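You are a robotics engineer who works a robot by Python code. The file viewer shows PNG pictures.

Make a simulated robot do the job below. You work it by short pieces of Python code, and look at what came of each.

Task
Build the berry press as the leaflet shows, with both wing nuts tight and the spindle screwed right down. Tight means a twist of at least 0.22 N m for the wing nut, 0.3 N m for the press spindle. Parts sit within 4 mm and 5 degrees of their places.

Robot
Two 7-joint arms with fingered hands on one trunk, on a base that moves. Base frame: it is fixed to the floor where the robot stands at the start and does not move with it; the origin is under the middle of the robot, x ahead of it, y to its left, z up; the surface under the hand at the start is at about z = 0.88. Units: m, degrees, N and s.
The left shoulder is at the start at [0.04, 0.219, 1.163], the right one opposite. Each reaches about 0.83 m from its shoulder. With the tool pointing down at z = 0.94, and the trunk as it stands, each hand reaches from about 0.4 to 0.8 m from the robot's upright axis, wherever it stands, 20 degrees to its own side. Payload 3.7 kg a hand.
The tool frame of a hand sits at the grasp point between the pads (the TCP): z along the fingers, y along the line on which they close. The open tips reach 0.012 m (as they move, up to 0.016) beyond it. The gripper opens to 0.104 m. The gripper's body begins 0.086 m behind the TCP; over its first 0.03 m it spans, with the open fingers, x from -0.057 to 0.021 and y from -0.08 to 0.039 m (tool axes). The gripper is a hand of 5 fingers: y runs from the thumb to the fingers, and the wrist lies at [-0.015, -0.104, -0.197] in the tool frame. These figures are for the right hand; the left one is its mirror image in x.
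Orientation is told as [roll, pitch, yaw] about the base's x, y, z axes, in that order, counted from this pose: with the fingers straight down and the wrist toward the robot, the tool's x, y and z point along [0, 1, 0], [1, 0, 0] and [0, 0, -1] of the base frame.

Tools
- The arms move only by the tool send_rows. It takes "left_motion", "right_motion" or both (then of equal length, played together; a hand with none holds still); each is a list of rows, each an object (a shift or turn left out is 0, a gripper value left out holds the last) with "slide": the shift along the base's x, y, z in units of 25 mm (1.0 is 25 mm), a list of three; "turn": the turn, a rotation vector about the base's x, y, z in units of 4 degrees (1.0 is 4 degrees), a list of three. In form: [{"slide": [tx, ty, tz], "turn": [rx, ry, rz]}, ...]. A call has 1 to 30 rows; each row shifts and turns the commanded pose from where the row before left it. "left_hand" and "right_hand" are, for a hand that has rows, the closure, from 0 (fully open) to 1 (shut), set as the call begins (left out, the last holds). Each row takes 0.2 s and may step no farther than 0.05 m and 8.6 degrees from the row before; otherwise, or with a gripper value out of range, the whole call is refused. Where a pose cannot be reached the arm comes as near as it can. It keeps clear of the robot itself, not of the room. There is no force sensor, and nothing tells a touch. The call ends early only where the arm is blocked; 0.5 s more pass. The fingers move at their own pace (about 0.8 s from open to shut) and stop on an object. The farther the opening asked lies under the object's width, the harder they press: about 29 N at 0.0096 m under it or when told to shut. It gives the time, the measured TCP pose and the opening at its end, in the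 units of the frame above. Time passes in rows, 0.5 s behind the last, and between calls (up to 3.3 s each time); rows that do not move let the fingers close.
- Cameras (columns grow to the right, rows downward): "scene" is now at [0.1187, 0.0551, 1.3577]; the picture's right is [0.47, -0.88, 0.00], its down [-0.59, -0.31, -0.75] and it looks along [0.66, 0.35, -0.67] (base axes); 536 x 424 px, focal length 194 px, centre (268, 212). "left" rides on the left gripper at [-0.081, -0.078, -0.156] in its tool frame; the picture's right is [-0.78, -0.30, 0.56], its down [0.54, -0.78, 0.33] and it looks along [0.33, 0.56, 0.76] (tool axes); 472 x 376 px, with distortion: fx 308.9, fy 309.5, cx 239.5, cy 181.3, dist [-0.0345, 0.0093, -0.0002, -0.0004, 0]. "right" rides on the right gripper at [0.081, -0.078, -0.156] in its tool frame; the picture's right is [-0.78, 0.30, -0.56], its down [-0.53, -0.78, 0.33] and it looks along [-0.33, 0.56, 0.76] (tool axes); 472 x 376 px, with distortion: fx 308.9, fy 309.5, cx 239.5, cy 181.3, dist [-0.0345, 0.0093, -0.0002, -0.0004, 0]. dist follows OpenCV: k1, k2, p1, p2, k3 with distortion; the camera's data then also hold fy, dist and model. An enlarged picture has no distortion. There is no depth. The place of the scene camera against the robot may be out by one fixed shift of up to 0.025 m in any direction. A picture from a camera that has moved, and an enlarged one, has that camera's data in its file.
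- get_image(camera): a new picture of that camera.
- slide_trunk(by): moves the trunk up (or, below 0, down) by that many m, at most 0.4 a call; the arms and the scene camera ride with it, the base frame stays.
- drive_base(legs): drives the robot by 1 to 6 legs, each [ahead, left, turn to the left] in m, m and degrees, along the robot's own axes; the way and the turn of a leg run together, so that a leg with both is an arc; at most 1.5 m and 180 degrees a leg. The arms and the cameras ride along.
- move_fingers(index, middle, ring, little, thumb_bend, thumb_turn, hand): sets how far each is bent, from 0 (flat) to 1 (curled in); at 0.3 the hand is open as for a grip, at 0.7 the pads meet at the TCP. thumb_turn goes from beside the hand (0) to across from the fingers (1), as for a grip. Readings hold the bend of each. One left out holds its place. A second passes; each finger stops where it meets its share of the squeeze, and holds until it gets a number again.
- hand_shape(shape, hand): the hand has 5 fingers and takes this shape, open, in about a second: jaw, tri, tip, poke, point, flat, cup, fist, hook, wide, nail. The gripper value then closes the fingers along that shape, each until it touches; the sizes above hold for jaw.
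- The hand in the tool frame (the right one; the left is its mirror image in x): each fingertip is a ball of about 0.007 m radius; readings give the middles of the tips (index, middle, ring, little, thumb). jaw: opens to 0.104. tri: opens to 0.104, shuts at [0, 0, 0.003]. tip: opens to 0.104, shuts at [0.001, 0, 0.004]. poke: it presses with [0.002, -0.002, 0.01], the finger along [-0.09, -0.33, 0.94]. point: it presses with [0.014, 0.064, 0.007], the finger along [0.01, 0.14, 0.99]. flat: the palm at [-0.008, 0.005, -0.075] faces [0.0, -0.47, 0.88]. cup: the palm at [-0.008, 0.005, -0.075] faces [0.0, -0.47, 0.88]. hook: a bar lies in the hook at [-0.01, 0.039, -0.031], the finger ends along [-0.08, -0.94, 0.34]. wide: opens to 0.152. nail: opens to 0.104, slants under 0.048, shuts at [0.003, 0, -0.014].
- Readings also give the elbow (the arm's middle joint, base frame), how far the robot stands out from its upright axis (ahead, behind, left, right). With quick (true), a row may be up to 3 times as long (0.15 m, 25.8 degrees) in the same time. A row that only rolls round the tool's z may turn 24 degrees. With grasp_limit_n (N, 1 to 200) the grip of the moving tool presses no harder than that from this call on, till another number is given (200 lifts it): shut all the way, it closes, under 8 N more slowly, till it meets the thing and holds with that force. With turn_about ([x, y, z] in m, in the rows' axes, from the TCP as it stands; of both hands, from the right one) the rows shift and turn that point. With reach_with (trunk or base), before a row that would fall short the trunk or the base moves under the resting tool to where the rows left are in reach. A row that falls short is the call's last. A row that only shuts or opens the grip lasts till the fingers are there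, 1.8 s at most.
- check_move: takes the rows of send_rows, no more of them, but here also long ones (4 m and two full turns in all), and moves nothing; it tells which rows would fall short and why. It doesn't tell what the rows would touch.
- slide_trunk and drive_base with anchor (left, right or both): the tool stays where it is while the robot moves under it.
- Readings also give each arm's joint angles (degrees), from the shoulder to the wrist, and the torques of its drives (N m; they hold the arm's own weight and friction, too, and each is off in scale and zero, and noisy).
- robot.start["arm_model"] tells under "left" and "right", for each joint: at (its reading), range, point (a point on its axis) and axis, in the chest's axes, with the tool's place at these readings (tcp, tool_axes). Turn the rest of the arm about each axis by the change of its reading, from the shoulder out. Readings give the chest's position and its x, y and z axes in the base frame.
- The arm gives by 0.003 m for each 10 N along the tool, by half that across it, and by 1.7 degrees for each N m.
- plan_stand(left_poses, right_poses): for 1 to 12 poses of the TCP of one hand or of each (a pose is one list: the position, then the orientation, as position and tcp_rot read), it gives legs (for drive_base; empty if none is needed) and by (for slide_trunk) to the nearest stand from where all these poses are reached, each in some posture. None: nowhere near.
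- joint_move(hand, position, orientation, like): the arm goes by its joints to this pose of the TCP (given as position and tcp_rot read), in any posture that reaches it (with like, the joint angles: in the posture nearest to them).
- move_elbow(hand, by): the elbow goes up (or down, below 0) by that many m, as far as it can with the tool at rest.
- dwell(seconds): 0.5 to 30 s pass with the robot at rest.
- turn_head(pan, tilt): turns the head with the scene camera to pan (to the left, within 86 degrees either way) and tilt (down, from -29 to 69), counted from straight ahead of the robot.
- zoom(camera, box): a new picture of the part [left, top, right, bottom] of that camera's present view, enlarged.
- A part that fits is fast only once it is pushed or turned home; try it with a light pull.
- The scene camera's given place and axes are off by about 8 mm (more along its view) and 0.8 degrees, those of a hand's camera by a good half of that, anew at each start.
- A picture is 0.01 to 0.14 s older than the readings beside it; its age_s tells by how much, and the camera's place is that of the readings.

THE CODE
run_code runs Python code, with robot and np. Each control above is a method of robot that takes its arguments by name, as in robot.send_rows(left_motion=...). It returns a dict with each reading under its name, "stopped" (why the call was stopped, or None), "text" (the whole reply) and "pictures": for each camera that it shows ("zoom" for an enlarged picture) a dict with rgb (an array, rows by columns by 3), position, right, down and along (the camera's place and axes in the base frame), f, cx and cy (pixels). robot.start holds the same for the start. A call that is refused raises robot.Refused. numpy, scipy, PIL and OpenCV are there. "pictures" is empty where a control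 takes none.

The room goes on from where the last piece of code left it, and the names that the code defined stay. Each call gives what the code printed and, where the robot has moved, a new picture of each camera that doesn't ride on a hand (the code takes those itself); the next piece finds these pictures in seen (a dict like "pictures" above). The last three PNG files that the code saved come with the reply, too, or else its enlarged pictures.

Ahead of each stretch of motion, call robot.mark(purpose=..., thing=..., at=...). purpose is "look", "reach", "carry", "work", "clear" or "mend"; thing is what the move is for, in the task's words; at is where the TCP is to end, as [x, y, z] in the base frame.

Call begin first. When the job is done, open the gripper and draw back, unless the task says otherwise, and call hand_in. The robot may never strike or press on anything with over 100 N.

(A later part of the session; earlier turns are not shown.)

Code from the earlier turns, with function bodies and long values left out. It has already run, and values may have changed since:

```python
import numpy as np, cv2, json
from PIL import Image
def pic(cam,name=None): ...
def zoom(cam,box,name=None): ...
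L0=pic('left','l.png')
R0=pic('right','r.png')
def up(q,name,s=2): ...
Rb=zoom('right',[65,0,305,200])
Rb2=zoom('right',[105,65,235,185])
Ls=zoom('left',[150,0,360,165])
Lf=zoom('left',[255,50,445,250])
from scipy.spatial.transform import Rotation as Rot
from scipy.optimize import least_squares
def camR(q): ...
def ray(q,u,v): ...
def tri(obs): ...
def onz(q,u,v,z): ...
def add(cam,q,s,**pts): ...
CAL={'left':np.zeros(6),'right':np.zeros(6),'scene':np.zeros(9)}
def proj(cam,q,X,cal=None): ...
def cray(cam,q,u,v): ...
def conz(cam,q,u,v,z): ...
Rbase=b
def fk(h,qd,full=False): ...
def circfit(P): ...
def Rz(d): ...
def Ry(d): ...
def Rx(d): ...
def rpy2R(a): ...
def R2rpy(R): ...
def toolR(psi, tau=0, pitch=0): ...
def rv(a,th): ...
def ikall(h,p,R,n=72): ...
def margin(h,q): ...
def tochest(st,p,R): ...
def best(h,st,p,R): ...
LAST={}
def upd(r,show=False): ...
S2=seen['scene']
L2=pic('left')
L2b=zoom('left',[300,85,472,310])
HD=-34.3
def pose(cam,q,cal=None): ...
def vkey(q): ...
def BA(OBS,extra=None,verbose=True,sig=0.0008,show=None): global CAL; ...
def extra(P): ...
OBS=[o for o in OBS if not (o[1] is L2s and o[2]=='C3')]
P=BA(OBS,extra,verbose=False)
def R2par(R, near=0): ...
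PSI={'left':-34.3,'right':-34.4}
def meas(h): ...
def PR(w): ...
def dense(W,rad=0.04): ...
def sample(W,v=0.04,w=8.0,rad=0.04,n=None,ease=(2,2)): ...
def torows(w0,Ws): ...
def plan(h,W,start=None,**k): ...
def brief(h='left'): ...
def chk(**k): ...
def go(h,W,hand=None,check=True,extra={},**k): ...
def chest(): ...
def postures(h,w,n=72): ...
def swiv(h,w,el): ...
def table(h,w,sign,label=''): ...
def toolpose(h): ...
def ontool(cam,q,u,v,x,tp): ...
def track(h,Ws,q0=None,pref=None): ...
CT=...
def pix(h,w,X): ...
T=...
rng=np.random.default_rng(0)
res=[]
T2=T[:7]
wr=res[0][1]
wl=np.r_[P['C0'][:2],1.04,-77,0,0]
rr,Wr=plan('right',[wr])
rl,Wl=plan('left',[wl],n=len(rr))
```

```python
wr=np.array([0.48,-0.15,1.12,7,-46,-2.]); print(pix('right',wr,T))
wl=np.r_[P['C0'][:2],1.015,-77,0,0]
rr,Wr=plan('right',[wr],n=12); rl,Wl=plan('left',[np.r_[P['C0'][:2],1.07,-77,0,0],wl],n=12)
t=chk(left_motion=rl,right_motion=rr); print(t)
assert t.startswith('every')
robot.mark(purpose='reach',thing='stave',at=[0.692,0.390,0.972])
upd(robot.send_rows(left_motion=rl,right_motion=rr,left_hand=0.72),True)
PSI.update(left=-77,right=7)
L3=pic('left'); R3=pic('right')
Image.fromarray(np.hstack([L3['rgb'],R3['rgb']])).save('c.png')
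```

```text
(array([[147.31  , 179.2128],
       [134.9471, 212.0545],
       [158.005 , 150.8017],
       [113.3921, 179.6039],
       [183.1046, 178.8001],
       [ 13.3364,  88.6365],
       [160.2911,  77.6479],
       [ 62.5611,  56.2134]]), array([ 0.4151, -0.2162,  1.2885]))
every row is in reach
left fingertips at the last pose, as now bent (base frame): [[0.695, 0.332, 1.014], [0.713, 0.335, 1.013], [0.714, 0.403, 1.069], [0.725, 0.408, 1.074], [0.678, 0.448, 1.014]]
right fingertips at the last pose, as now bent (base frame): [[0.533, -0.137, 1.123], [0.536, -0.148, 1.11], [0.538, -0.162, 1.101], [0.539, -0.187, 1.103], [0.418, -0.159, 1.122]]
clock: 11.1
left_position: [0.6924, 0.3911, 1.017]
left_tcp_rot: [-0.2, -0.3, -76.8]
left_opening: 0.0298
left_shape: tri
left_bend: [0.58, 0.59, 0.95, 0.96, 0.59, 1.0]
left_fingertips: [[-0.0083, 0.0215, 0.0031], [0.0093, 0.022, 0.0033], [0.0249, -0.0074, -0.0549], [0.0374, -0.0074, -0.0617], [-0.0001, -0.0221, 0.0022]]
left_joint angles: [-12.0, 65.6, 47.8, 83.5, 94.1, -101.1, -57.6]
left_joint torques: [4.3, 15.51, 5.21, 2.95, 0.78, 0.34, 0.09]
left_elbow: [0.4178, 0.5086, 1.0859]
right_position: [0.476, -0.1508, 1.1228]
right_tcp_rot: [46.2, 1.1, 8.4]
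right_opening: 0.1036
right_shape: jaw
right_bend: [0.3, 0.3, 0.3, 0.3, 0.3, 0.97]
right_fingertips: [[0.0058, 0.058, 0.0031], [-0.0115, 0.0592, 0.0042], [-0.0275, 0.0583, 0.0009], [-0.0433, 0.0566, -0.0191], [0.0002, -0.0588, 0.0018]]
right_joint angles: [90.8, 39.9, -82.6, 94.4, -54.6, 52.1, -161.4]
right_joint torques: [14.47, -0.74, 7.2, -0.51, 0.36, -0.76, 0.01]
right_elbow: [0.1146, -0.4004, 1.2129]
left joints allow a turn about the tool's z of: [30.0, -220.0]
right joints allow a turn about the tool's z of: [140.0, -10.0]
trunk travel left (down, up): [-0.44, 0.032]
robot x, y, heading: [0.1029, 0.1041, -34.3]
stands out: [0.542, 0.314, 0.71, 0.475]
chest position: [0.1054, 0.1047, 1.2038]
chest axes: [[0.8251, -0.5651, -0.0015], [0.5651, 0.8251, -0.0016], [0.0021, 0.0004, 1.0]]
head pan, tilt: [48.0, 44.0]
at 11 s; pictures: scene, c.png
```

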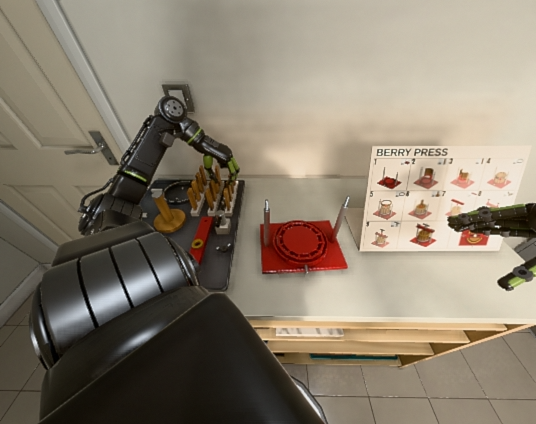

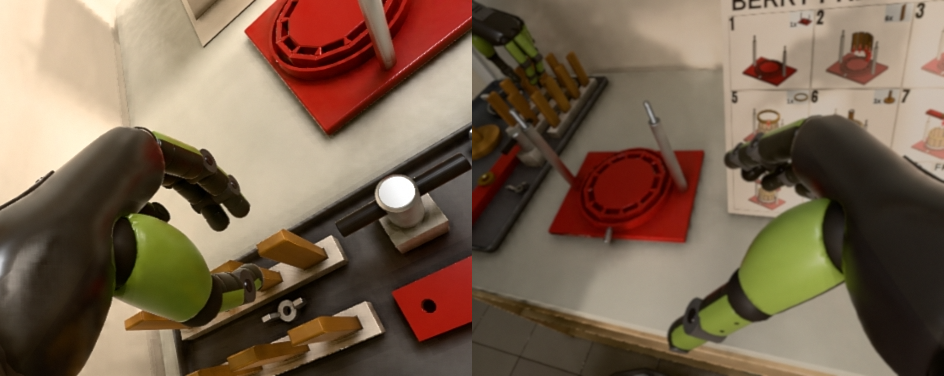

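```python
S3=seen['scene']
L3a=zoom('left',[235,150,472,376]); up(L3a,'a.png')
L3b=zoom('left',[235,0,425,150]); up(L3b,'b.png')
R3b=zoom('right',[25,90,240,255]); up(R3b,'c.png')
p,R=toolpose('left'); print(p+R@CT['left'][0], L3['position'],L3a['position'],L3b['position'], R.T@(L3a['position']-p), R.T@camR(L3a))
def showproj(cam,q,names,s=2):
    print({n:tuple(int(round(x)) for x in proj(cam,q,P[n])[0]*s) for n in names if 0<proj(cam,q,P[n])[0][0]<q['rgb'].shape[1] and 0<proj(cam,q,P[n])[0][1]<q['rgb'].shape[0]})
showproj('left',L3a,P);showproj('left',L3b,P);showproj('right',R3b,P)
```

```text
[0.5961 0.4495 1.1729] [0.597  0.4498 1.1736] [0.597  0.4498 1.1736] [0.597  0.4498 1.1736] [-0.08   -0.0781 -0.1567] [[-0.7766  0.5362  0.3306]
 [-0.2987 -0.7755  0.5562]
 [ 0.5546  0.3332  0.7625]]
{'B0': (344, 638), 'B1': (138, 725), 'C0': (230, 335), 'C1': (57, 432), 'blkFL': (824, 292), 'blkFR': (720, 159), 'cfl': (732, 665), 'cfr': (633, 498), 'hf': (759, 548), 'sp': (644, 173), 'wn2': (284, 556)}
{'BL': (454, 687), 'BR': (52, 186), 'O0': (209, 248), 'O1': (274, 321), 'O10': (280, 20), 'O11': (214, 139), 'O2': (405, 336), 'O3': (573, 276), 'O4': (731, 148)}
{'B0': (76, 34), 'BL': (417, 286), 'BR': (919, 278), 'C0': (176, 34), 'FL': (242, 632), 'FR': (837, 660), 'O0': (666, 282), 'O1': (585, 283), 'O10': (751, 377), 'O11': (727, 315), 'O2': (501, 317), 'O3': (435, 376), 'O4': (399, 450), 'O5': (410, 521), 'O6': (469, 567), 'O7': (561, 571), 'O8': (658, 530), 'O9': (729, 455), 'blkFL': (142, 344), 'blkFR': (209, 349), 'cfl': (90, 224), 'cfr': (146, 226), 'hf': (97, 250), 'rAbl': (68, 215), 'rAbr': (103, 217), 'rodL': (80, 103), 'rodR': (674, 71), 'shL': (144, 176), 'shR': (710, 156), 'sp': (88, 198), 'spout': (503, 675), 'wn1': (110, 444), 'wn2': (280, 115)}
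at 11 s; pictures: a.png, b.png, c.png
```

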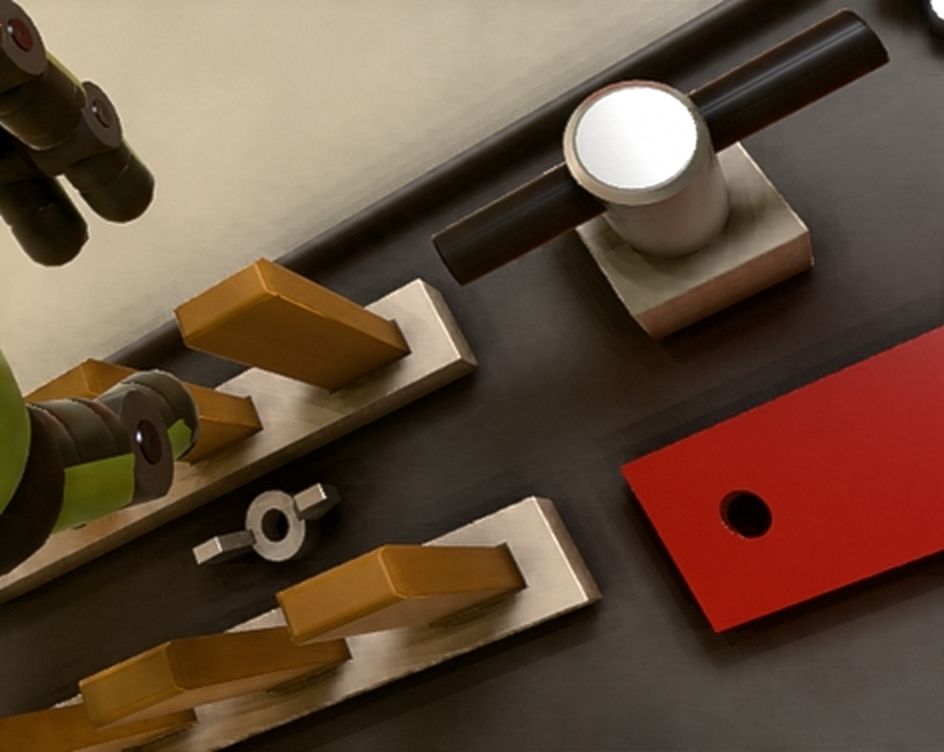

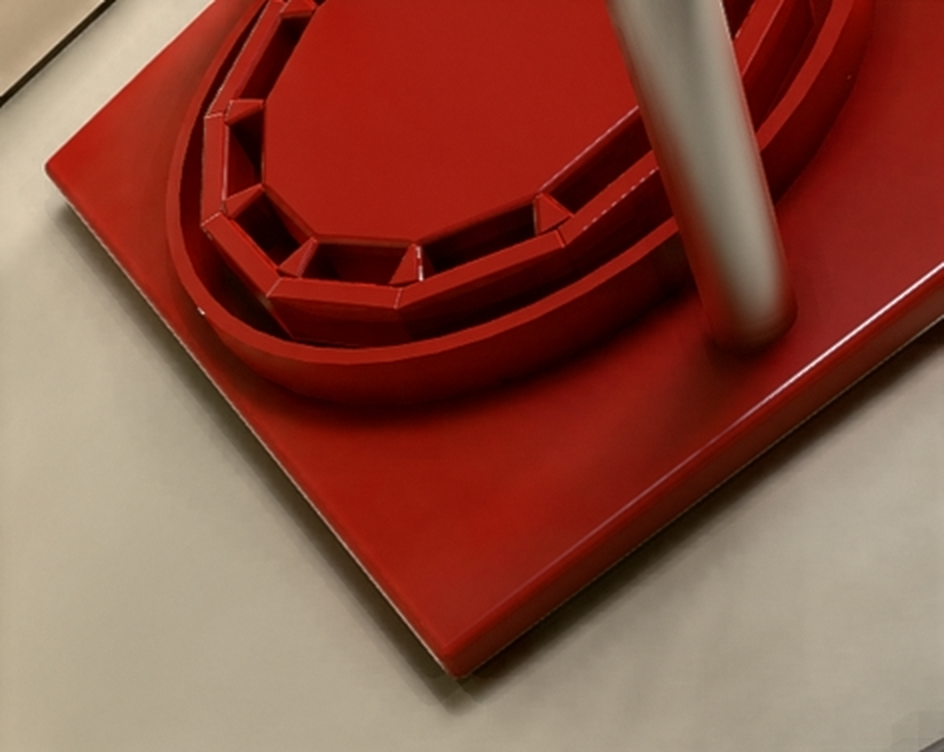

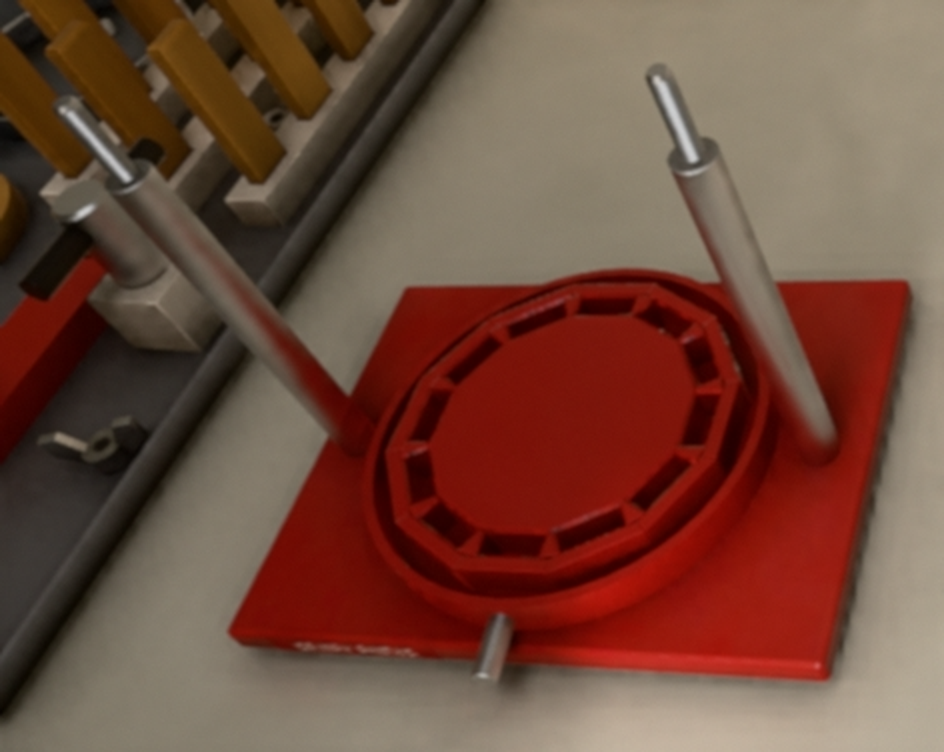

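```python
add('left',L3a,2,C0=(225,302),B0=(338,594),B1=(130,684),sp=(636,135),hf=(746,514),cfl=(718,632),cfr=(623,467),wn2=(275,525),blkFL=(812,265))
add('left',L3b,2,O0=(203,225),O1=(268,297),O2=(399,310),O3=(565,246),O11=(206,115),BL=(449,660),BR=(46,166))
add('right',R3b,2,rodL=(67,103),rodR=(658,72),shL=(130,176),shR=(693,156),BL=(407,288),BR=(908,282),FL=(230,630),FR=(828,664),spout=(485,676),O0=(655,284),O1=(575,285),O2=(491,320),O3=(423,378),O4=(386,452),O5=(396,521),O6=(456,570),O7=(549,574),O8=(646,532),O9=(718,458),O10=(741,380),O11=(716,317),C0=(170,38),B0=(66,38),wn1=(100,445),blkFL=(132,346),blkFR=(199,351),sp=(80,200))
for q in (L0,R0,Ls,Lf,Rb,Rb2,Rbase): q['hd']=0.0
def pose(cam,q,cal=None):
    cal=cal or CAL
    c=cal[cam]; R=camR(q); p=np.array(q['position'])+R@c[:3]
    if cam=='scene': p=p+Rz(q.get('hd',HD))@c[6:9]
    R=R@rvec(c[3:6])
    d=cal.get(vkey(q))
    if d is not None: p=p+d[:3]; R=rvec(d[3:])@R
    if q.get('hd',HD)==0.0 and 'odo' in cal:
        o=cal['odo'];Ro=rvec(o[3:]);p=Ro@(p-[0,0,1.2])+[0,0,1.2]+o[:3];R=Ro@R
    return p,R
def rvec(v): return cv2.Rodrigues(np.array(v,float))[0]
def BA(OBS,extra=None,verbose=True,sig=0.0008,show=None,odo=[.01,.01,.001,.001,.001,.01]):
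    global CAL
    names=sorted(set(o[2] for o in OBS)); names=[n for n in names if sum(o[2]==n for o in OBS)>1]
    X0=np.array([tri([cray(c,q,u,v) for c,q,m,u,v in OBS if m==n])[0] for n in names])
    idx={n:i for i,n in enumerate(names)}
    groups={}
    for c,q,m,u,v in OBS:
        if m in idx: groups.setdefault(id(q),[c,q,[],[]]); groups[id(q)][2].append(idx[m]); groups[id(q)][3].append((u,v))
    keys=sorted(set(vkey(g[1]) for g in groups.values())); nk=27+6*len(keys)
    def unpack(x):
        cal={'left':x[:6],'right':x[6:12],'scene':x[12:21],'odo':x[21:27]}
        for i,k in enumerate(keys): cal[k]=x[27+6*i:33+6*i]
        return cal,x[nk:].reshape(-1,3)
    pri=np.r_[[.003]*3,[.005]*3,[.003]*3,[.005]*3,[.005,.005,.007],[.008]*3,[.015]*3,odo,np.tile([.0003]*3+[.0009]*3,len(keys))]
    def res(x):
        cal,X=unpack(x); r=[x[:nk]/pri]
        for c,q,ii,uv in groups.values():
            r.append(((proj(c,q,X[ii],cal)-np.array(uv))/q['f']/sig).ravel())
        if extra: r.append(extra({n:X[i] for n,i in idx.items()}))
        return np.concatenate(r)
    s=least_squares(res,np.r_[CAL['left'],CAL['right'],CAL['scene'],CAL.get('odo',np.zeros(6)),np.zeros(nk-27),X0.ravel()],loss='soft_l1',f_scale=2,x_scale=0.01,max_nfev=25)
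    CAL,X=unpack(s.x); P={n:X[i] for n,i in idx.items()}
    cov=np.linalg.pinv(s.jac.T@s.jac); sd=np.sqrt(np.diag(cov))
    if verbose:
        for k in ('left','right','scene','odo'): print(k,CAL[k])
        print('cost',s.cost,'sd',sd[:27])
        for n in names:
            if show is None or n in show: print(n,P[n],sd[nk+3*idx[n]:nk+3+3*idx[n]])
        for c,q,ii,uv in groups.values():
            e=np.linalg.norm(proj(c,q,X[ii])-np.array(uv),axis=1)
            print(c,round(q['f']),np.round(CAL[vkey(q)]*1000,1),'rms %.2f max %.1f %s'%(np.sqrt((e**2).mean()),e.max(),names[ii[np.argmax(e)]]))
    return P
SHOW=['A0','A3','B0','C0','C3','O0','O6','rodL','rodR','shL','blkFL','hf','hn','FL']
P=BA(OBS,extra,show=SHOW)
```

```text
left [ 0.0014 -0.0037 -0.0011  0.0001  0.0006 -0.0036]
right [-0.0042  0.0011 -0.0014  0.0055 -0.0044 -0.0051]
scene [-0.0048  0.0033  0.0022 -0.0037 -0.006   0.0003 -0.0007  0.0045 -0.0101]
odo [ 0.      0.0001  0.0018 -0.0005  0.0003 -0.0022]
cost 196.70319646591517 sd [0.0013 0.0011 0.0009 0.0018 0.0018 0.0018 0.0011 0.0017 0.0009 0.0015 0.0016 0.0019 0.0011 0.0042 0.0037 0.0013 0.0019 0.0015 0.0022 0.0016 0.0057 0.0008
 0.0014 0.0006 0.0008 0.0008 0.001 ]
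A0 [0.6592 0.5026 0.9855] [0.001  0.0012 0.0016]
A3 [0.7994 0.5349 0.9853] [0.0012 0.0013 0.0016]
B0 [0.6724 0.4439 0.9853] [0.0008 0.001  0.0016]
C0 [0.6856 0.386  0.9852] [0.0008 0.0009 0.0016]
C3 [0.8257 0.4178 0.9853] [0.0013 0.0011 0.0016]
FL [0.4772 0.2063 0.8963] [0.0011 0.0008 0.0016]
O0 [0.6676 0.1229 0.9183] [0.0009 0.0006 0.0016]
O6 [0.5256 0.1165 0.9183] [0.0011 0.0007 0.0016]
blkFL [0.5774 0.3859 0.8881] [0.0009 0.0009 0.0017]
hf [0.6091 0.4375 0.9057] [0.0009 0.001  0.0017]
hn [0.4148 0.392  0.9057] [0.0011 0.0011 0.0017]
rodL [0.5673 0.2155 1.077 ] [0.0009 0.0007 0.0014]
rodR [0.6264 0.0249 1.0772] [0.001  0.0007 0.0013]
shL [0.5672 0.2153 1.0467] [0.0009 0.0007 0.0014]
left 684 [-0.   0.1  0.2  0.4 -0.3 -0.1] rms 0.55 max 1.0 sp
scene 1174 [ 0.9  0.4 -0.1 -0.2  0.1  0.2] rms 1.06 max 2.7 blkFL
scene 685 [-0.2 -0.   0.  -0.2 -0.6  0.4] rms 0.59 max 1.0 A0
left 572 [-0.   0.1  0.2  0.4 -0.3 -0.1] rms 0.39 max 0.8 sp
scene 1299 [ 0.9  0.4 -0.1 -0.2  0.1  0.2] rms 0.96 max 2.1 cfl
right 572 [-0.3 -0.4  0.  -1.2  2.3 -0.3] rms 0.68 max 1.5 shR
scene 865 [-0.2 -0.   0.  -0.2 -0.6  0.4] rms 0.59 max 0.8 spout
scene 747 [ 0.9  0.4 -0.1 -0.2  0.1  0.2] rms 1.29 max 2.1 FL
scene 934 [-0.6 -0.1  0.1  0.1  0.5 -0.6] rms 1.39 max 3.7 O1
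right 961 [-0.3 -0.4  0.  -1.2  2.3 -0.3] rms 1.40 max 2.5 O2
left 507 [ 0.1 -0.1 -0.3  0.   0.1 -0.3] rms 0.73 max 1.5 O3
right 634 [ 0.3  0.2 -0.2  0.4 -1.2 -0. ] rms 1.09 max 2.3 O7
scene 1096 [-0.6 -0.1  0.1  0.1  0.5 -0.6] rms 1.01 max 1.9 wn2
left 718 [ 0.1 -0.1 -0.3  0.   0.1 -0.3] rms 1.22 max 1.2 C0
left 502 [-0.   0.1  0.1  0.   0.5  0.5] rms 0.30 max 0.5 C0
left 752 [-0.   0.1  0.1  0.   0.5  0.5] rms 0.70 max 1.3 BL
right 667 [ 0.1 -0.   0.2  0.3 -1.1 -0.2] rms 0.64 max 1.4 FL
at 11 s; pictures: none, as the robot has not moved
```

```python
MOUNT={}
for h,q,rd in (('left',L0,robot.start),('right',R0,robot.start)):
    p=np.array(rd[h+'_position']);R=rpy2R(rd[h+'_tcp_rot']);MOUNT[h]=(R.T@(q['position']-p),R.T@camR(q));print(h,MOUNT[h][0],np.degrees(Rot.from_matrix(MOUNT[h][1]).as_rotvec()))
p,R=np.array([0.6834,0.2754,1.1308]),rpy2R([-0.1,0.2,-34.3]);print(R.T@(L2['position']-p),np.degrees(Rot.from_matrix(R.T@camR(L2)).as_rotvec()))
p,R=np.array([0.3813,0.4705,1.091]),rpy2R([-0.1,0.,0]);print(R.T@(Ls['position']-p),np.degrees(Rot.from_matrix(R.T@camR(Ls)).as_rotvec()))
def tool_from_cam(h,q):
    R=camR(q)@MOUNT[h][1].T; return np.array(q['position'])-R@MOUNT[h][0],R
tp=tool_from_cam('left',L3a);print(tp[0],R2par(tp[1],-77))
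def draw(cam,q,name,lines=[],balls=[],pts=[],s=2,gain=1.0,ret=False):
    im=np.clip((q['rgb']/255.)**(1/gain)*255,0,255).astype(np.uint8)
    im=cv2.resize(im,None,fx=s,fy=s,interpolation=cv2.INTER_CUBIC).copy()
    I=lambda uv:(int(round((uv[0]*s-0.5)*16)),int(round((uv[1]*s-0.5)*16)))
    for L in lines:
        col=(0,255,0)
        if isinstance(L,tuple): L,col=L
        uv=proj(cam,q,np.array(L))
        if np.abs(uv).max()>5000: continue
        for a,b in zip(uv[:-1],uv[1:]): cv2.line(im,I(a),I(b),col,1,cv2.LINE_AA,4)
    pc,Rc=pose(cam,q)
    for X,r in balls:
        uv=proj(cam,q,X)[0];cv2.circle(im,I(uv),int(r*q['f']/((X-pc)@Rc[:,2])*s*16),(0,255,255),1,cv2.LINE_AA,4)
    for X in pts:
        uv=proj(cam,q,X)[0]
        if np.abs(uv).max()<5000: cv2.circle(im,I(uv),24,(0,255,255),-1,cv2.LINE_AA,4)
    if name: Image.fromarray(im).save(name)
    if ret: return im
def tips(tp,h='left'): return [(tp[0]+tp[1]@np.array(f),0.007) for f in LAST[h+'_fingertips']]
q=zoom('left',[170,140,330,320]); draw('left',q,'a.png',balls=tips(tp),gain=1.6)
q=zoom('scene',[180,120,260,210]); draw('scene',q,'b.png',balls=tips(tp),pts=[P[n] for n in ('C0','B0','A0','C1')],gain=1.4);S3h=q
q=zoom('right',[0,10,110,110]); draw('right',q,'c.png',balls=tips(tp),pts=[P[n] for n in ('C0','B0','A0','C1')],gain=1.6)
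```

```text
left [-0.0818 -0.0784 -0.1556] [ -38.5695  -38.3239 -143.6977]
right [ 0.0815 -0.0781 -0.1538] [-38.5534  38.5704 143.5505]
[-0.08   -0.0778 -0.1565] [ -38.554   -38.5707 -143.4852]
[-0.0816 -0.0783 -0.1558] [ -38.4636  -38.2705 -143.7395]
[0.6937 0.3906 1.0181] [-77.0186   0.3257   0.3849]
at 11 s; pictures: a.png, b.png, c.png
```

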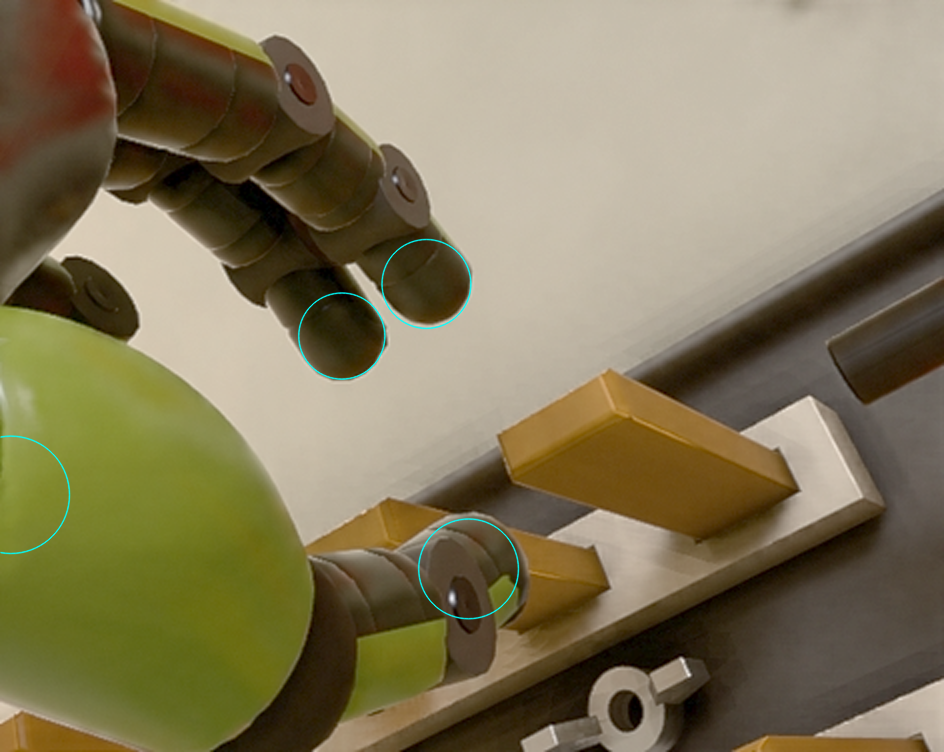

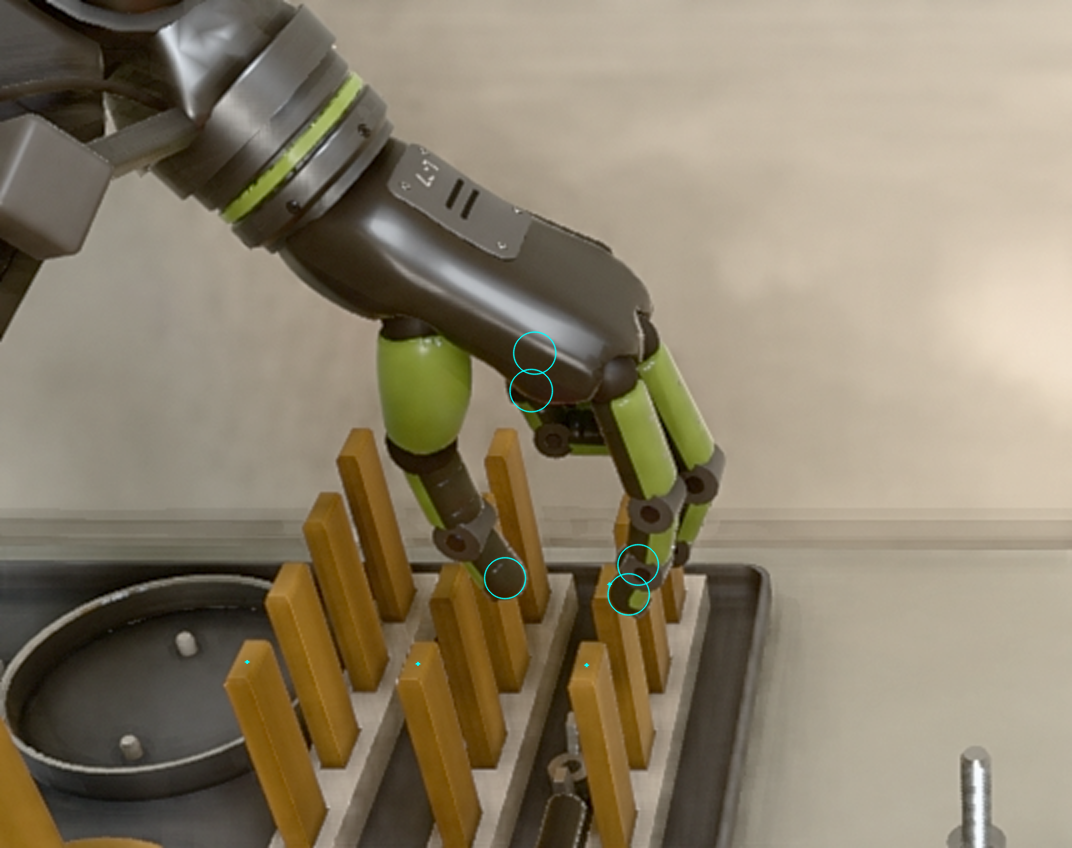

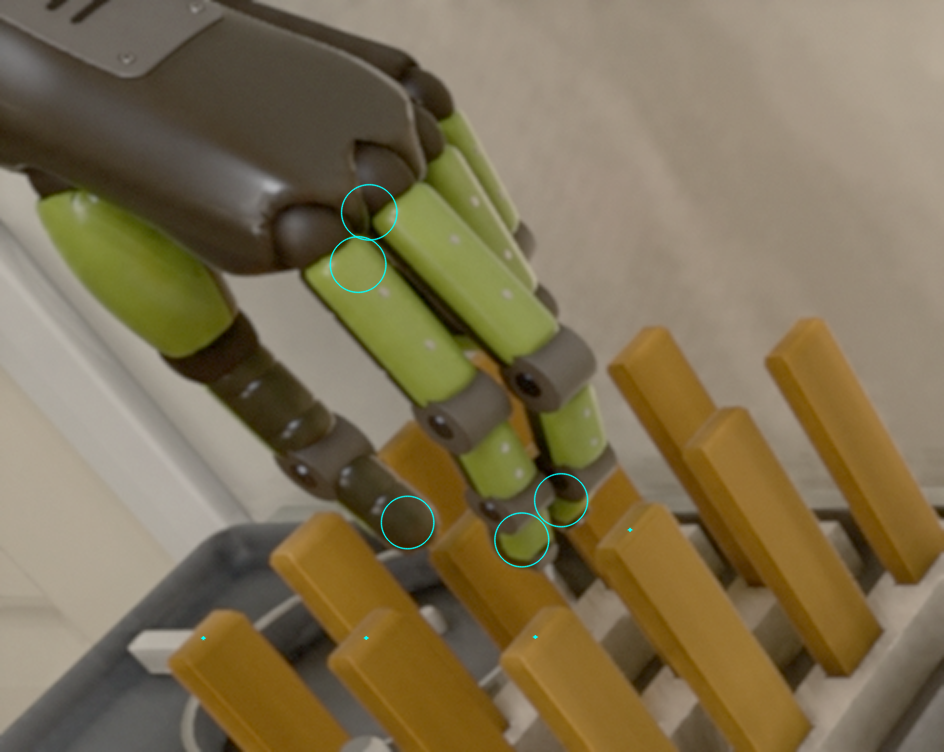

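```python
for n,uv,x in [('midPIP',(725,465),.0093),('idxPIP',(684,490),-.008),('midDIP',(692,553),.0093),('midMCP',(660,335),.0093),('knuck',(652,305),.012),('th',(378,370),0),('th2',(388,452),0),('th3',(434,543),0)]:
    print(n,ontool('scene',S3h,uv[0]/2,uv[1]/2,x,tp))
def basefit(P):
    O=np.array([P[f'O{k}'] for k in range(12)]);c=O.mean(0)
    w=((O[:,0]-c[0]+1j*(O[:,1]-c[1]))*np.exp(-1j*np.radians(30*np.arange(12)))).mean()
    return c,np.degrees(np.angle(w))+15,abs(w)
BC,BY,RO=basefit(P);print(BC,BY,RO,RO*np.cos(np.radians(15)),np.degrees(np.arctan2(*(P['rodL']-P['rodR'])[1::-1]))-90,np.linalg.norm(P['rodL']-P['rodR']))
def loc(X,phi): return Rz(phi).T@(X-BC)
# slot mouth corners in L3b (slot 47 and 77), L2b (slot 17)
for nm,q,phi,L in [('47',L3b,BY+30,[(300,277),(316,239),(408,243),(390,283),(278,272),(417,244),(422,284)]),('17',L2b,BY,[(719,279),(748,283),(745,353),(711,352),(751,273),(744,363)])]:
    print(nm,[np.round(loc(conz('left',q,u/2,v/2,BC[2]),phi)[:2]*1000,1) for u,v in L])
print([np.round(Rz(13).T@(conz('left',L3a,u/2,v/2,0.9848)-P['C0'])*1000,1) for u,v in [(176,311),(262,258),(273,294),(186,345)]])
for z in (0.900,0.903,0.906):print(z,[np.round(Rz(13).T@(conz('left',L3a,u/2,v/2,z)-P['C0'])*1000,1) for u,v in [(396,320),(410,354),(333,392),(420,279),(441,293),(477,367)]])
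SP=np.array([P[f'{a}{i}'] for a in 'ABC' for i in range(4)])
G=np.array([[1,i,j] for j in range(3) for i in range(4)]);co=np.linalg.lstsq(G,SP,rcond=None)[0];print(co,np.linalg.norm(co[1:],axis=1),np.degrees(np.arctan2(co[1:,1],co[1:,0])),np.round((G@co-SP)*1000,1)[:,:2].T)
```

```text
midPIP [ 0.0093  0.0565 -0.0362]
idxPIP [-0.008   0.0454 -0.0376]
midDIP [ 0.0093  0.0413 -0.0016]
midMCP [ 0.0093  0.0413 -0.0829]
knuck [ 0.012   0.0396 -0.0916]
th [ 0.     -0.0467 -0.0762]
th2 [ 0.     -0.0506 -0.047 ]
th3 [ 0.     -0.0434 -0.012 ]
[0.5966 0.1197 0.9184] 17.473883787462224 0.07102971598379258 0.06860943710272269 17.234687303983335 0.1996033398892495
47 [array([ 62.7, -12.3]), array([ 52.3, -13.7]), array([51.7, 11.8]), array([62.2, 12.8]), array([ 61.9, -19.3]), array([51.8, 14.2]), array([61.7, 21. ])]
17 [array([ 61.9, -13.4]), array([ 53.4, -12.3]), array([52.1, 12.2]), array([61.7, 12.6]), array([ 52.9, -15.9]), array([52.1, 15.6])]
[array([11.5, -3.9, -0.4]), array([-11.6,  -4.5,  -0.4]), array([-10.7,   3.6,  -0.4]), array([12. ,  4.1, -0.4])]
0.9 [array([-11.9,  -6.4, -85.2]), array([-11.2,   3.5, -85.2]), array([ 13.3,   3.2, -85.2]), array([-23.1, -13.4, -85.2]), array([-26.4,  -7.3, -85.2]), array([-25.6,  14.3, -85.2])]
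0.903 [array([-12.6,  -5.5, -82.2]), array([-11.9,   4.4, -82.2]), array([ 12.3,   4.1, -82.2]), array([-23.6, -12.4, -82.2]), array([-26.9,  -6.3, -82.2]), array([-26.2,  15. , -82.2])]
0.906 [array([-13.3,  -4.5, -79.2]), array([-12.6,   5.2, -79.2]), array([ 11.3,   4.9, -79.2]), array([-24.2, -11.4, -79.2]), array([-27.5,  -5.3, -79.2]), array([-26.7,  15.7, -79.2])]
[[ 0.6587  0.5024  0.9854]
 [ 0.0468  0.0107 -0.    ]
 [ 0.0136 -0.0582 -0.0001]] [0.048  0.0598] [ 12.9176 -76.8589] [[-0.4  0.6  0.3 -0.4 -0.1  0.2 -0.2  0.   0.3 -0.1 -0.6  0.5]
 [-0.3  0.2  0.3 -0.4  0.3  0.2 -0.1  0.1 -0.1 -0.2 -0.1  0.3]]
at 11 s; pictures: none, as the robot has not moved
```

```python
BY=17.3; RS=0.057
for j,a in enumerate('ABC'):
    for i in range(4): P[f'{a}{i}']=co[0]+i*co[1]+j*co[2]
def slot(phi,z=0.99): return np.r_[(BC+RS*Rz(phi+BY-17)[:,0])[:2],z]
print(' '*14,' '.join('%3d'%a for a in range(0,181,15)))
for n in ('A1','A2','B2','C2'): table('left',np.r_[P[n][:2],0.976,-77,0,0],-1,n+' 0')
for n in ('A2','A3','B3','C3'):
    for ta in (-10,-20,-30): table('left',np.r_[P[n][:2],0.976,-77,ta,0],-1,n+' %d'%ta)
def show(ph,ps,ta,pi=0):
    w=np.r_[slot(ph),ps,ta,pi];table('left',w,-1,f'{ph} {ps} {ta}')
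for a in [(-73,-253,-30),(-73,-253,-40),(-73,-73,-45),(-73,-73,40),(107,-73,-30),(107,-73,-40),(137,-223,0),(137,-43,-25),(167,-193,0),(167,-193,-25),(167,-13,-25),(197,-163,-25),(227,-133,-25),(257,-103,-25),(17,17,-25),(17,-163,-25),(-13,-13,-25),(47,-133,-25)]: show(*a)
Ws=[np.r_[slot(-73,1.03),ps,-30,0] for ps in range(-73,-260,-20)]
for w,o in zip(Ws,track('left',Ws,[60,80,10,110,60,-80,0])): print(w[3],np.round(o[0]),o[1],round(o[2]))
```

```text
0  15  30  45  60  75  90 105 120 135 150 165 180
A1 0             .   .   1   8  15  22   .   .   .   .   .   3  17 |   .   .   .   .  12  22  28  25  11   .   .   3  17
A2 0             5   6   8  11  13  16  16  16  10   .   .   .   . |   .   .   .   .   .   .   .   .   .   .   .   .   .
B2 0             .   3   8  13  19  24  28  20   .   .   .   .   . |   .   .   .   .   .   .   .   3   9   .   .   5  12
C2 0             .   4  10  16  23  29  35  16   .   .   .   .   . |   .   .   .   .   .   .   .   6   9   .   .   7  14
A2 -10           1   5  11  17  23  29   7   .   .   .   .   8  14 |   .   .   .   .   1   9  29  23   8   .   .   8  22
A2 -20           3   9  16  24  32  17   .   .   .   .   .   7  19 |   .   .   .   5  21  30  38  23   7   .   .  15  24
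A2 -30           7  14  23  32  29  11   .   .   .   .   .   .   7 |   .   .   .  13  28  33  36  22   4   .   7  14   7
A3 -10 none
A3 -20          12  16  21  26  31  35  35   .   .   .   .   .   5 |   .   .   .   .   .   .   .  20   5   .   .  12  17
A3 -30          14  20  26  33  40  27   2   .   .   .   0  14  17 |   .   .   .   .  13  19  31  19   1   .   5  22  17
B3 -10          11  14  18  22  26  28  28  23   8   .   .   .   . |   .   .   .   .   .   .   .   .   .   .   .   5   3
B3 -20          11  16  22  29  35  42  38   .   .   .   .   0   6 |   .   .   .   .   .   .   .  23   6   .   .  15  20
B3 -30          14  21  28  36  45  32   5   .   .   .   5  10  13 |   .   .   .   .   7  13  29  23   4   .   7  21  15
C3 -10          10  14  19  24  30  35  40  24   .   .   .   .   . |   .   .   .   .   .   .   .   .   7   .   .   9   8
C3 -20          12  17  24  32  39  47  42   .   .   .   .   .   3 |   .   .   .   .   .   .   .  26   9   .   .  18  19
C3 -30          16  23  31  40  49  43  14   .   .   .   .   4   8 |   .   .   .   .   .   0  20  28   7   .  11  21  13
-73 -253 -30     .   .   .   .   .   .   .   .   1   6   .   .   . |   .   .   .   .   .   .   .   .   .   .   .   .   .
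-73 -253 -40     .   .   .   .   .   .   .   .   .   .   .   .   . |   .   .   .   .   .   .   .   .   .   .   .   .   .
-73 -73 -45      4   4   4   4   4   4   4   4   3   .   .   .   . |   .   .   .   .   .   .   .   .   4   4   .   .   .
-73 -73 40       .   2  13  24  34  43  31  15   .   .   .   .   . |   .   .   .   .   .   .   .   .   .   .   8   0   .
107 -73 -30 none
107 -73 -40 none
137 -223 0       .   .   .   .   .   .   .   9  11   .   .   .   . |   .   .   .   .   .   .   .   .   8   5   .   .   .
137 -43 -25 none
167 -193 0       .   .   .   .   .   1  11  21   9   .   .   .   . |   .   .   .   .   .   .   .   .   9   7   .   .   .
167 -193 -25     .   .   .   .   1  12  22  23   .   .   .   .   . |   .   .   .   .   .   .   .   1  15   3   .   .   .
167 -13 -25      .   .   .   .   .   .   .   2   2   0   .   .   . |   .   .   .   .   .   .   .   .   2   .   .   .   .
197 -163 -25     .   .   .   9  22  30  30  12   .   .   .   .   . |   .   .   .   .   .   .   .  13  12   .   .   .   .
227 -133 -25     .   .  11  20  20  20  20   3   .   .   .   .   . |   .   .   .   .   .   .   .  20  20   .   6   .   .
257 -103 -25     .   6  13  13  13  13  13   9   .   .   .   .   . |   .   .   .   .   .   .   .  13  13  13   4   .   .
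17 17 -25        .   .   .   .   .   .   .   6  16   0   .   .   . |   .   .   .   .   .   .   .   .   4   0   .   .   .
17 -163 -25      .   .   .   2  12  22  30  21   .   .   .   .   . |   .   .   .   .   .   .   .   .   8   .   .   .   .
-13 -13 -25      1   .   .   .   .   1  10  20  12   .   .   .   . |   .   .   .   .   .   .   .   .   8   2   .   .   .
47 -133 -25      .   .   6  18  30  37  37   .   .   .   .   .   . |   .   .   .   .   .   .   .  27  10   .   2   0   .
-73.0 [ 34.  50. -22. 135.  41. -94.  -1.] [0.5046 0.3815 1.0414] 53
-93.0 [ 30.  61. -18. 132.  61. -75. -20.] [0.4944 0.4335 1.0768] 61
-113.0 [ 46.  76. -40. 124.  88. -55. -46.] [0.493  0.4712 1.1541] 78
-133.0 [ 31.  59. -12. 114.  96. -80. -74.] [0.4959 0.4264 1.0705] 56
-153.0 [ 41.  58. -22. 102. 108. -89. -95.] [0.5153 0.4074 1.0849] 57
-173.0 [  59.   59.  -45.   91.  120.  -96. -116.] [0.5396 0.3897 1.1258] 66
-193.0 [  75.   55.  -65.   80.  126. -106. -135.] [0.5597 0.356  1.1596] 75
-213.0 [  89.   48.  -88.   71.  131. -114. -156.] [0.5728 0.3158 1.202 ] 88
-233.0 [ 114.   31. -140.   65.  -30.  109.  -12.] [0.5612 0.2419 1.303 ] 131
-253.0 [ 115.   24. -144.   64.  -36.  111.  -29.] [0.553  0.2037 1.3122] 137
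at 11 s; pictures: none, as the robot has not moved
```

```python
CMD={'left':np.r_[tp[0],R2par(tp[1],-77)],'right':meas('right')}
def go(h,W,hand=None,check=True,extra={},hold=0,**k):
    rows,Ws=plan(h,W,start=CMD[h],**k)
    rows=rows+[{'slide':[0,0,0],'turn':[0,0,0]}]*hold; Ws=np.vstack([Ws]+[Ws[-1:]]*hold)
    if check:
        t=chk(**{h+'_motion':rows[:30]})
        if not t.startswith('every row'): print(t); raise RuntimeError('not in reach')
    for i in range(0,len(rows),30):
        a={h+'_motion':rows[i:i+30]}; a.update(extra)
        if hand is not None: a[h+'_hand']=float(hand)
        r=upd(robot.send_rows(**a)); CMD[h]=Ws[min(i+29,len(Ws)-1)].copy(); PSI[h]=CMD[h][3]
        if r.get('stopped'): print(r['text']); break
    m=meas(h);d=m-CMD[h]
    print(h,len(rows),'rows t',LAST['clock'],'at',np.round(m,4),'err mm/deg',np.round(d*[1e3,1e3,1e3,1,1,1],1),'open',LAST[h+'_opening'],'\n   q',LAST[h+'_joint angles'],'el',LAST[h+'_elbow'],'tq',LAST[h+'_joint torques']); return r
def grip(h,val,**k):
    a={h+'_motion':[{'slide':[0,0,0],'turn':[0,0,0]}],h+'_hand':float(val)};a.update(k)
    r=upd(robot.send_rows(**a));print('t',LAST['clock'],'open',LAST[h+'_opening'],'tips',LAST[h+'_fingertips'],'err',np.round((meas(h)-CMD[h])*[1e3,1e3,1e3,1,1,1],1));return r
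def box(c,R,d):
    s=np.array([[x,y,z] for x in(-1,1) for y in(-1,1) for z in(-1,1)])*np.array(d)/2;Vv=c+s@R.T
    return [Vv[[i,j]] for i in range(8) for j in range(i+1,8) if bin(i^j).count('1')==1]
def zoomat(cam,X,rad,ref=None):
    q=ref or pic(cam);uv=proj(cam,q,X)[0];p,R=pose(cam,q);r=rad*q['f']/((X-p)@R[:,2]);H,W=q['rgb'].shape[:2]
    rh=max(r,H/12);rw=rh*W/H;rh=min(rh,H/2);rw=min(rw,W/2)
    u=np.clip(uv[0],rw,W-rw);v=np.clip(uv[1],rh,H-rh)
    return zoom(cam,[round(u-rw),round(v-rh),round(u+rw),round(v+rh)])
TOP=0.9853
go('left',[np.r_[P['C0'][:2],1.0,-77,0,0],np.r_[P['C0'][:2],TOP-0.009,-77,0,0]],v=0.02,rad=0.01)
q=zoom('left',[170,160,340,300]);tp=tool_from_cam('left',q);print(tp[0],R2par(tp[1],-77))
draw('left',q,'a.png',lines=box(P['C0']-[0,0,0.04],Rz(13),[0.024,0.009,0.08]),balls=tips(tp),gain=1.4);L4=q
```

```text
left 5 rows t 12.3 at [  0.6833   0.3859   0.9752 -76.9002  -0.1     -0.1   ] err mm/deg [-2.6 -0.  -1.1  0.1 -0.1 -0.1] open 0.0298 
   q [-14.1, 60.1, 47.3, 86.8, 90.5, -98.5, -59.4] el [0.4044, 0.5081, 1.0626] tq [3.04, 14.3, 5.14, 3.34, 0.71, 0.42, 0.04]
[0.6837 0.3847 0.9766] [-77.0935  -0.2178   0.0486]
at 12 s; pictures: scene, a.png
```

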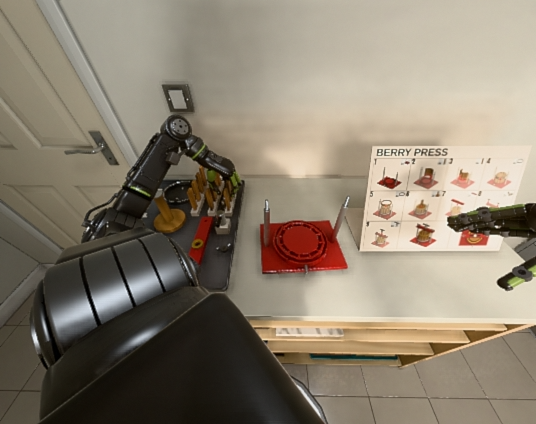

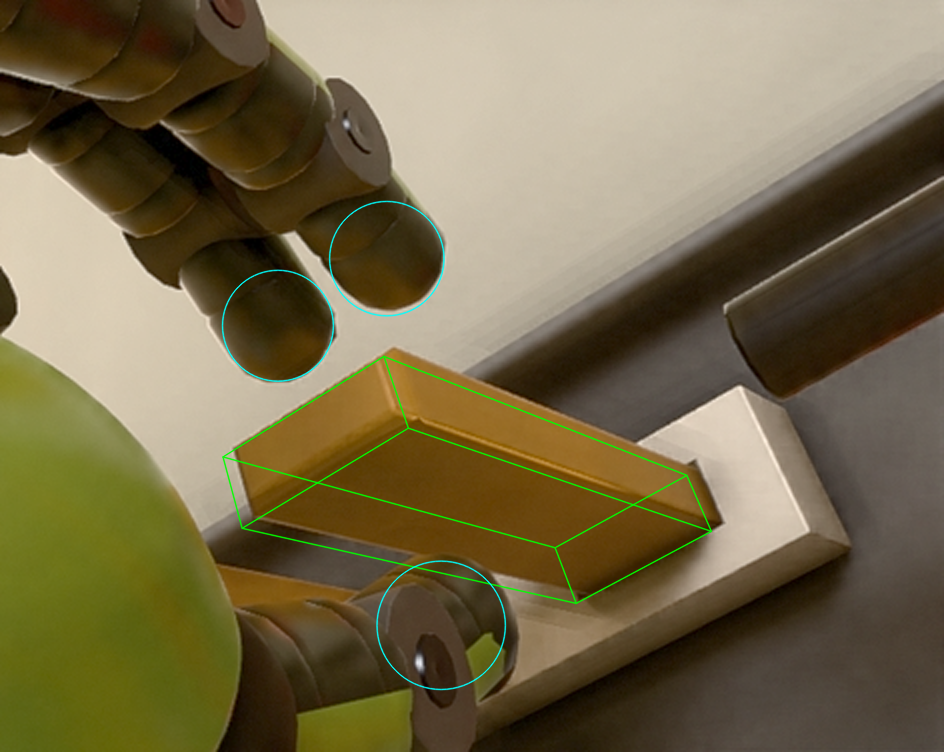

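```python
grip('left',1.0)
q=zoom('left',[170,160,340,300]);tp=tool_from_cam('left',q);print(tp[0],R2par(tp[1],-77))
draw('left',q,'a.png',lines=box(P['C0']-[0,0,0.04],Rz(13),[0.024,0.009,0.08]),balls=tips(tp),gain=1.4);L5=q
print(LAST['left_bend'])
q=zoomat('scene',tp[0]+[0,0,0.0],0.11);draw('scene',q,'b.png',balls=tips(tp),gain=1.4);S5=q;tp5=tp
```

```text
t 13.8 open 0.0037 tips [[-0.0087, 0.008, 0.004], [0.0089, 0.0091, 0.0043], [0.0249, -0.0075, -0.0556], [0.0362, -0.008, -0.0621], [0.0005, -0.0114, 0.0041]] err [-2.5 -0.  -0.8  0.1 -0.1 -0.1]
[0.6837 0.3848 0.977 ] [-77.1107  -0.2263   0.0466]
[0.68, 0.69, 0.96, 0.97, 0.67, 1.0]
at 14 s; pictures: scene, a.png, b.png
```

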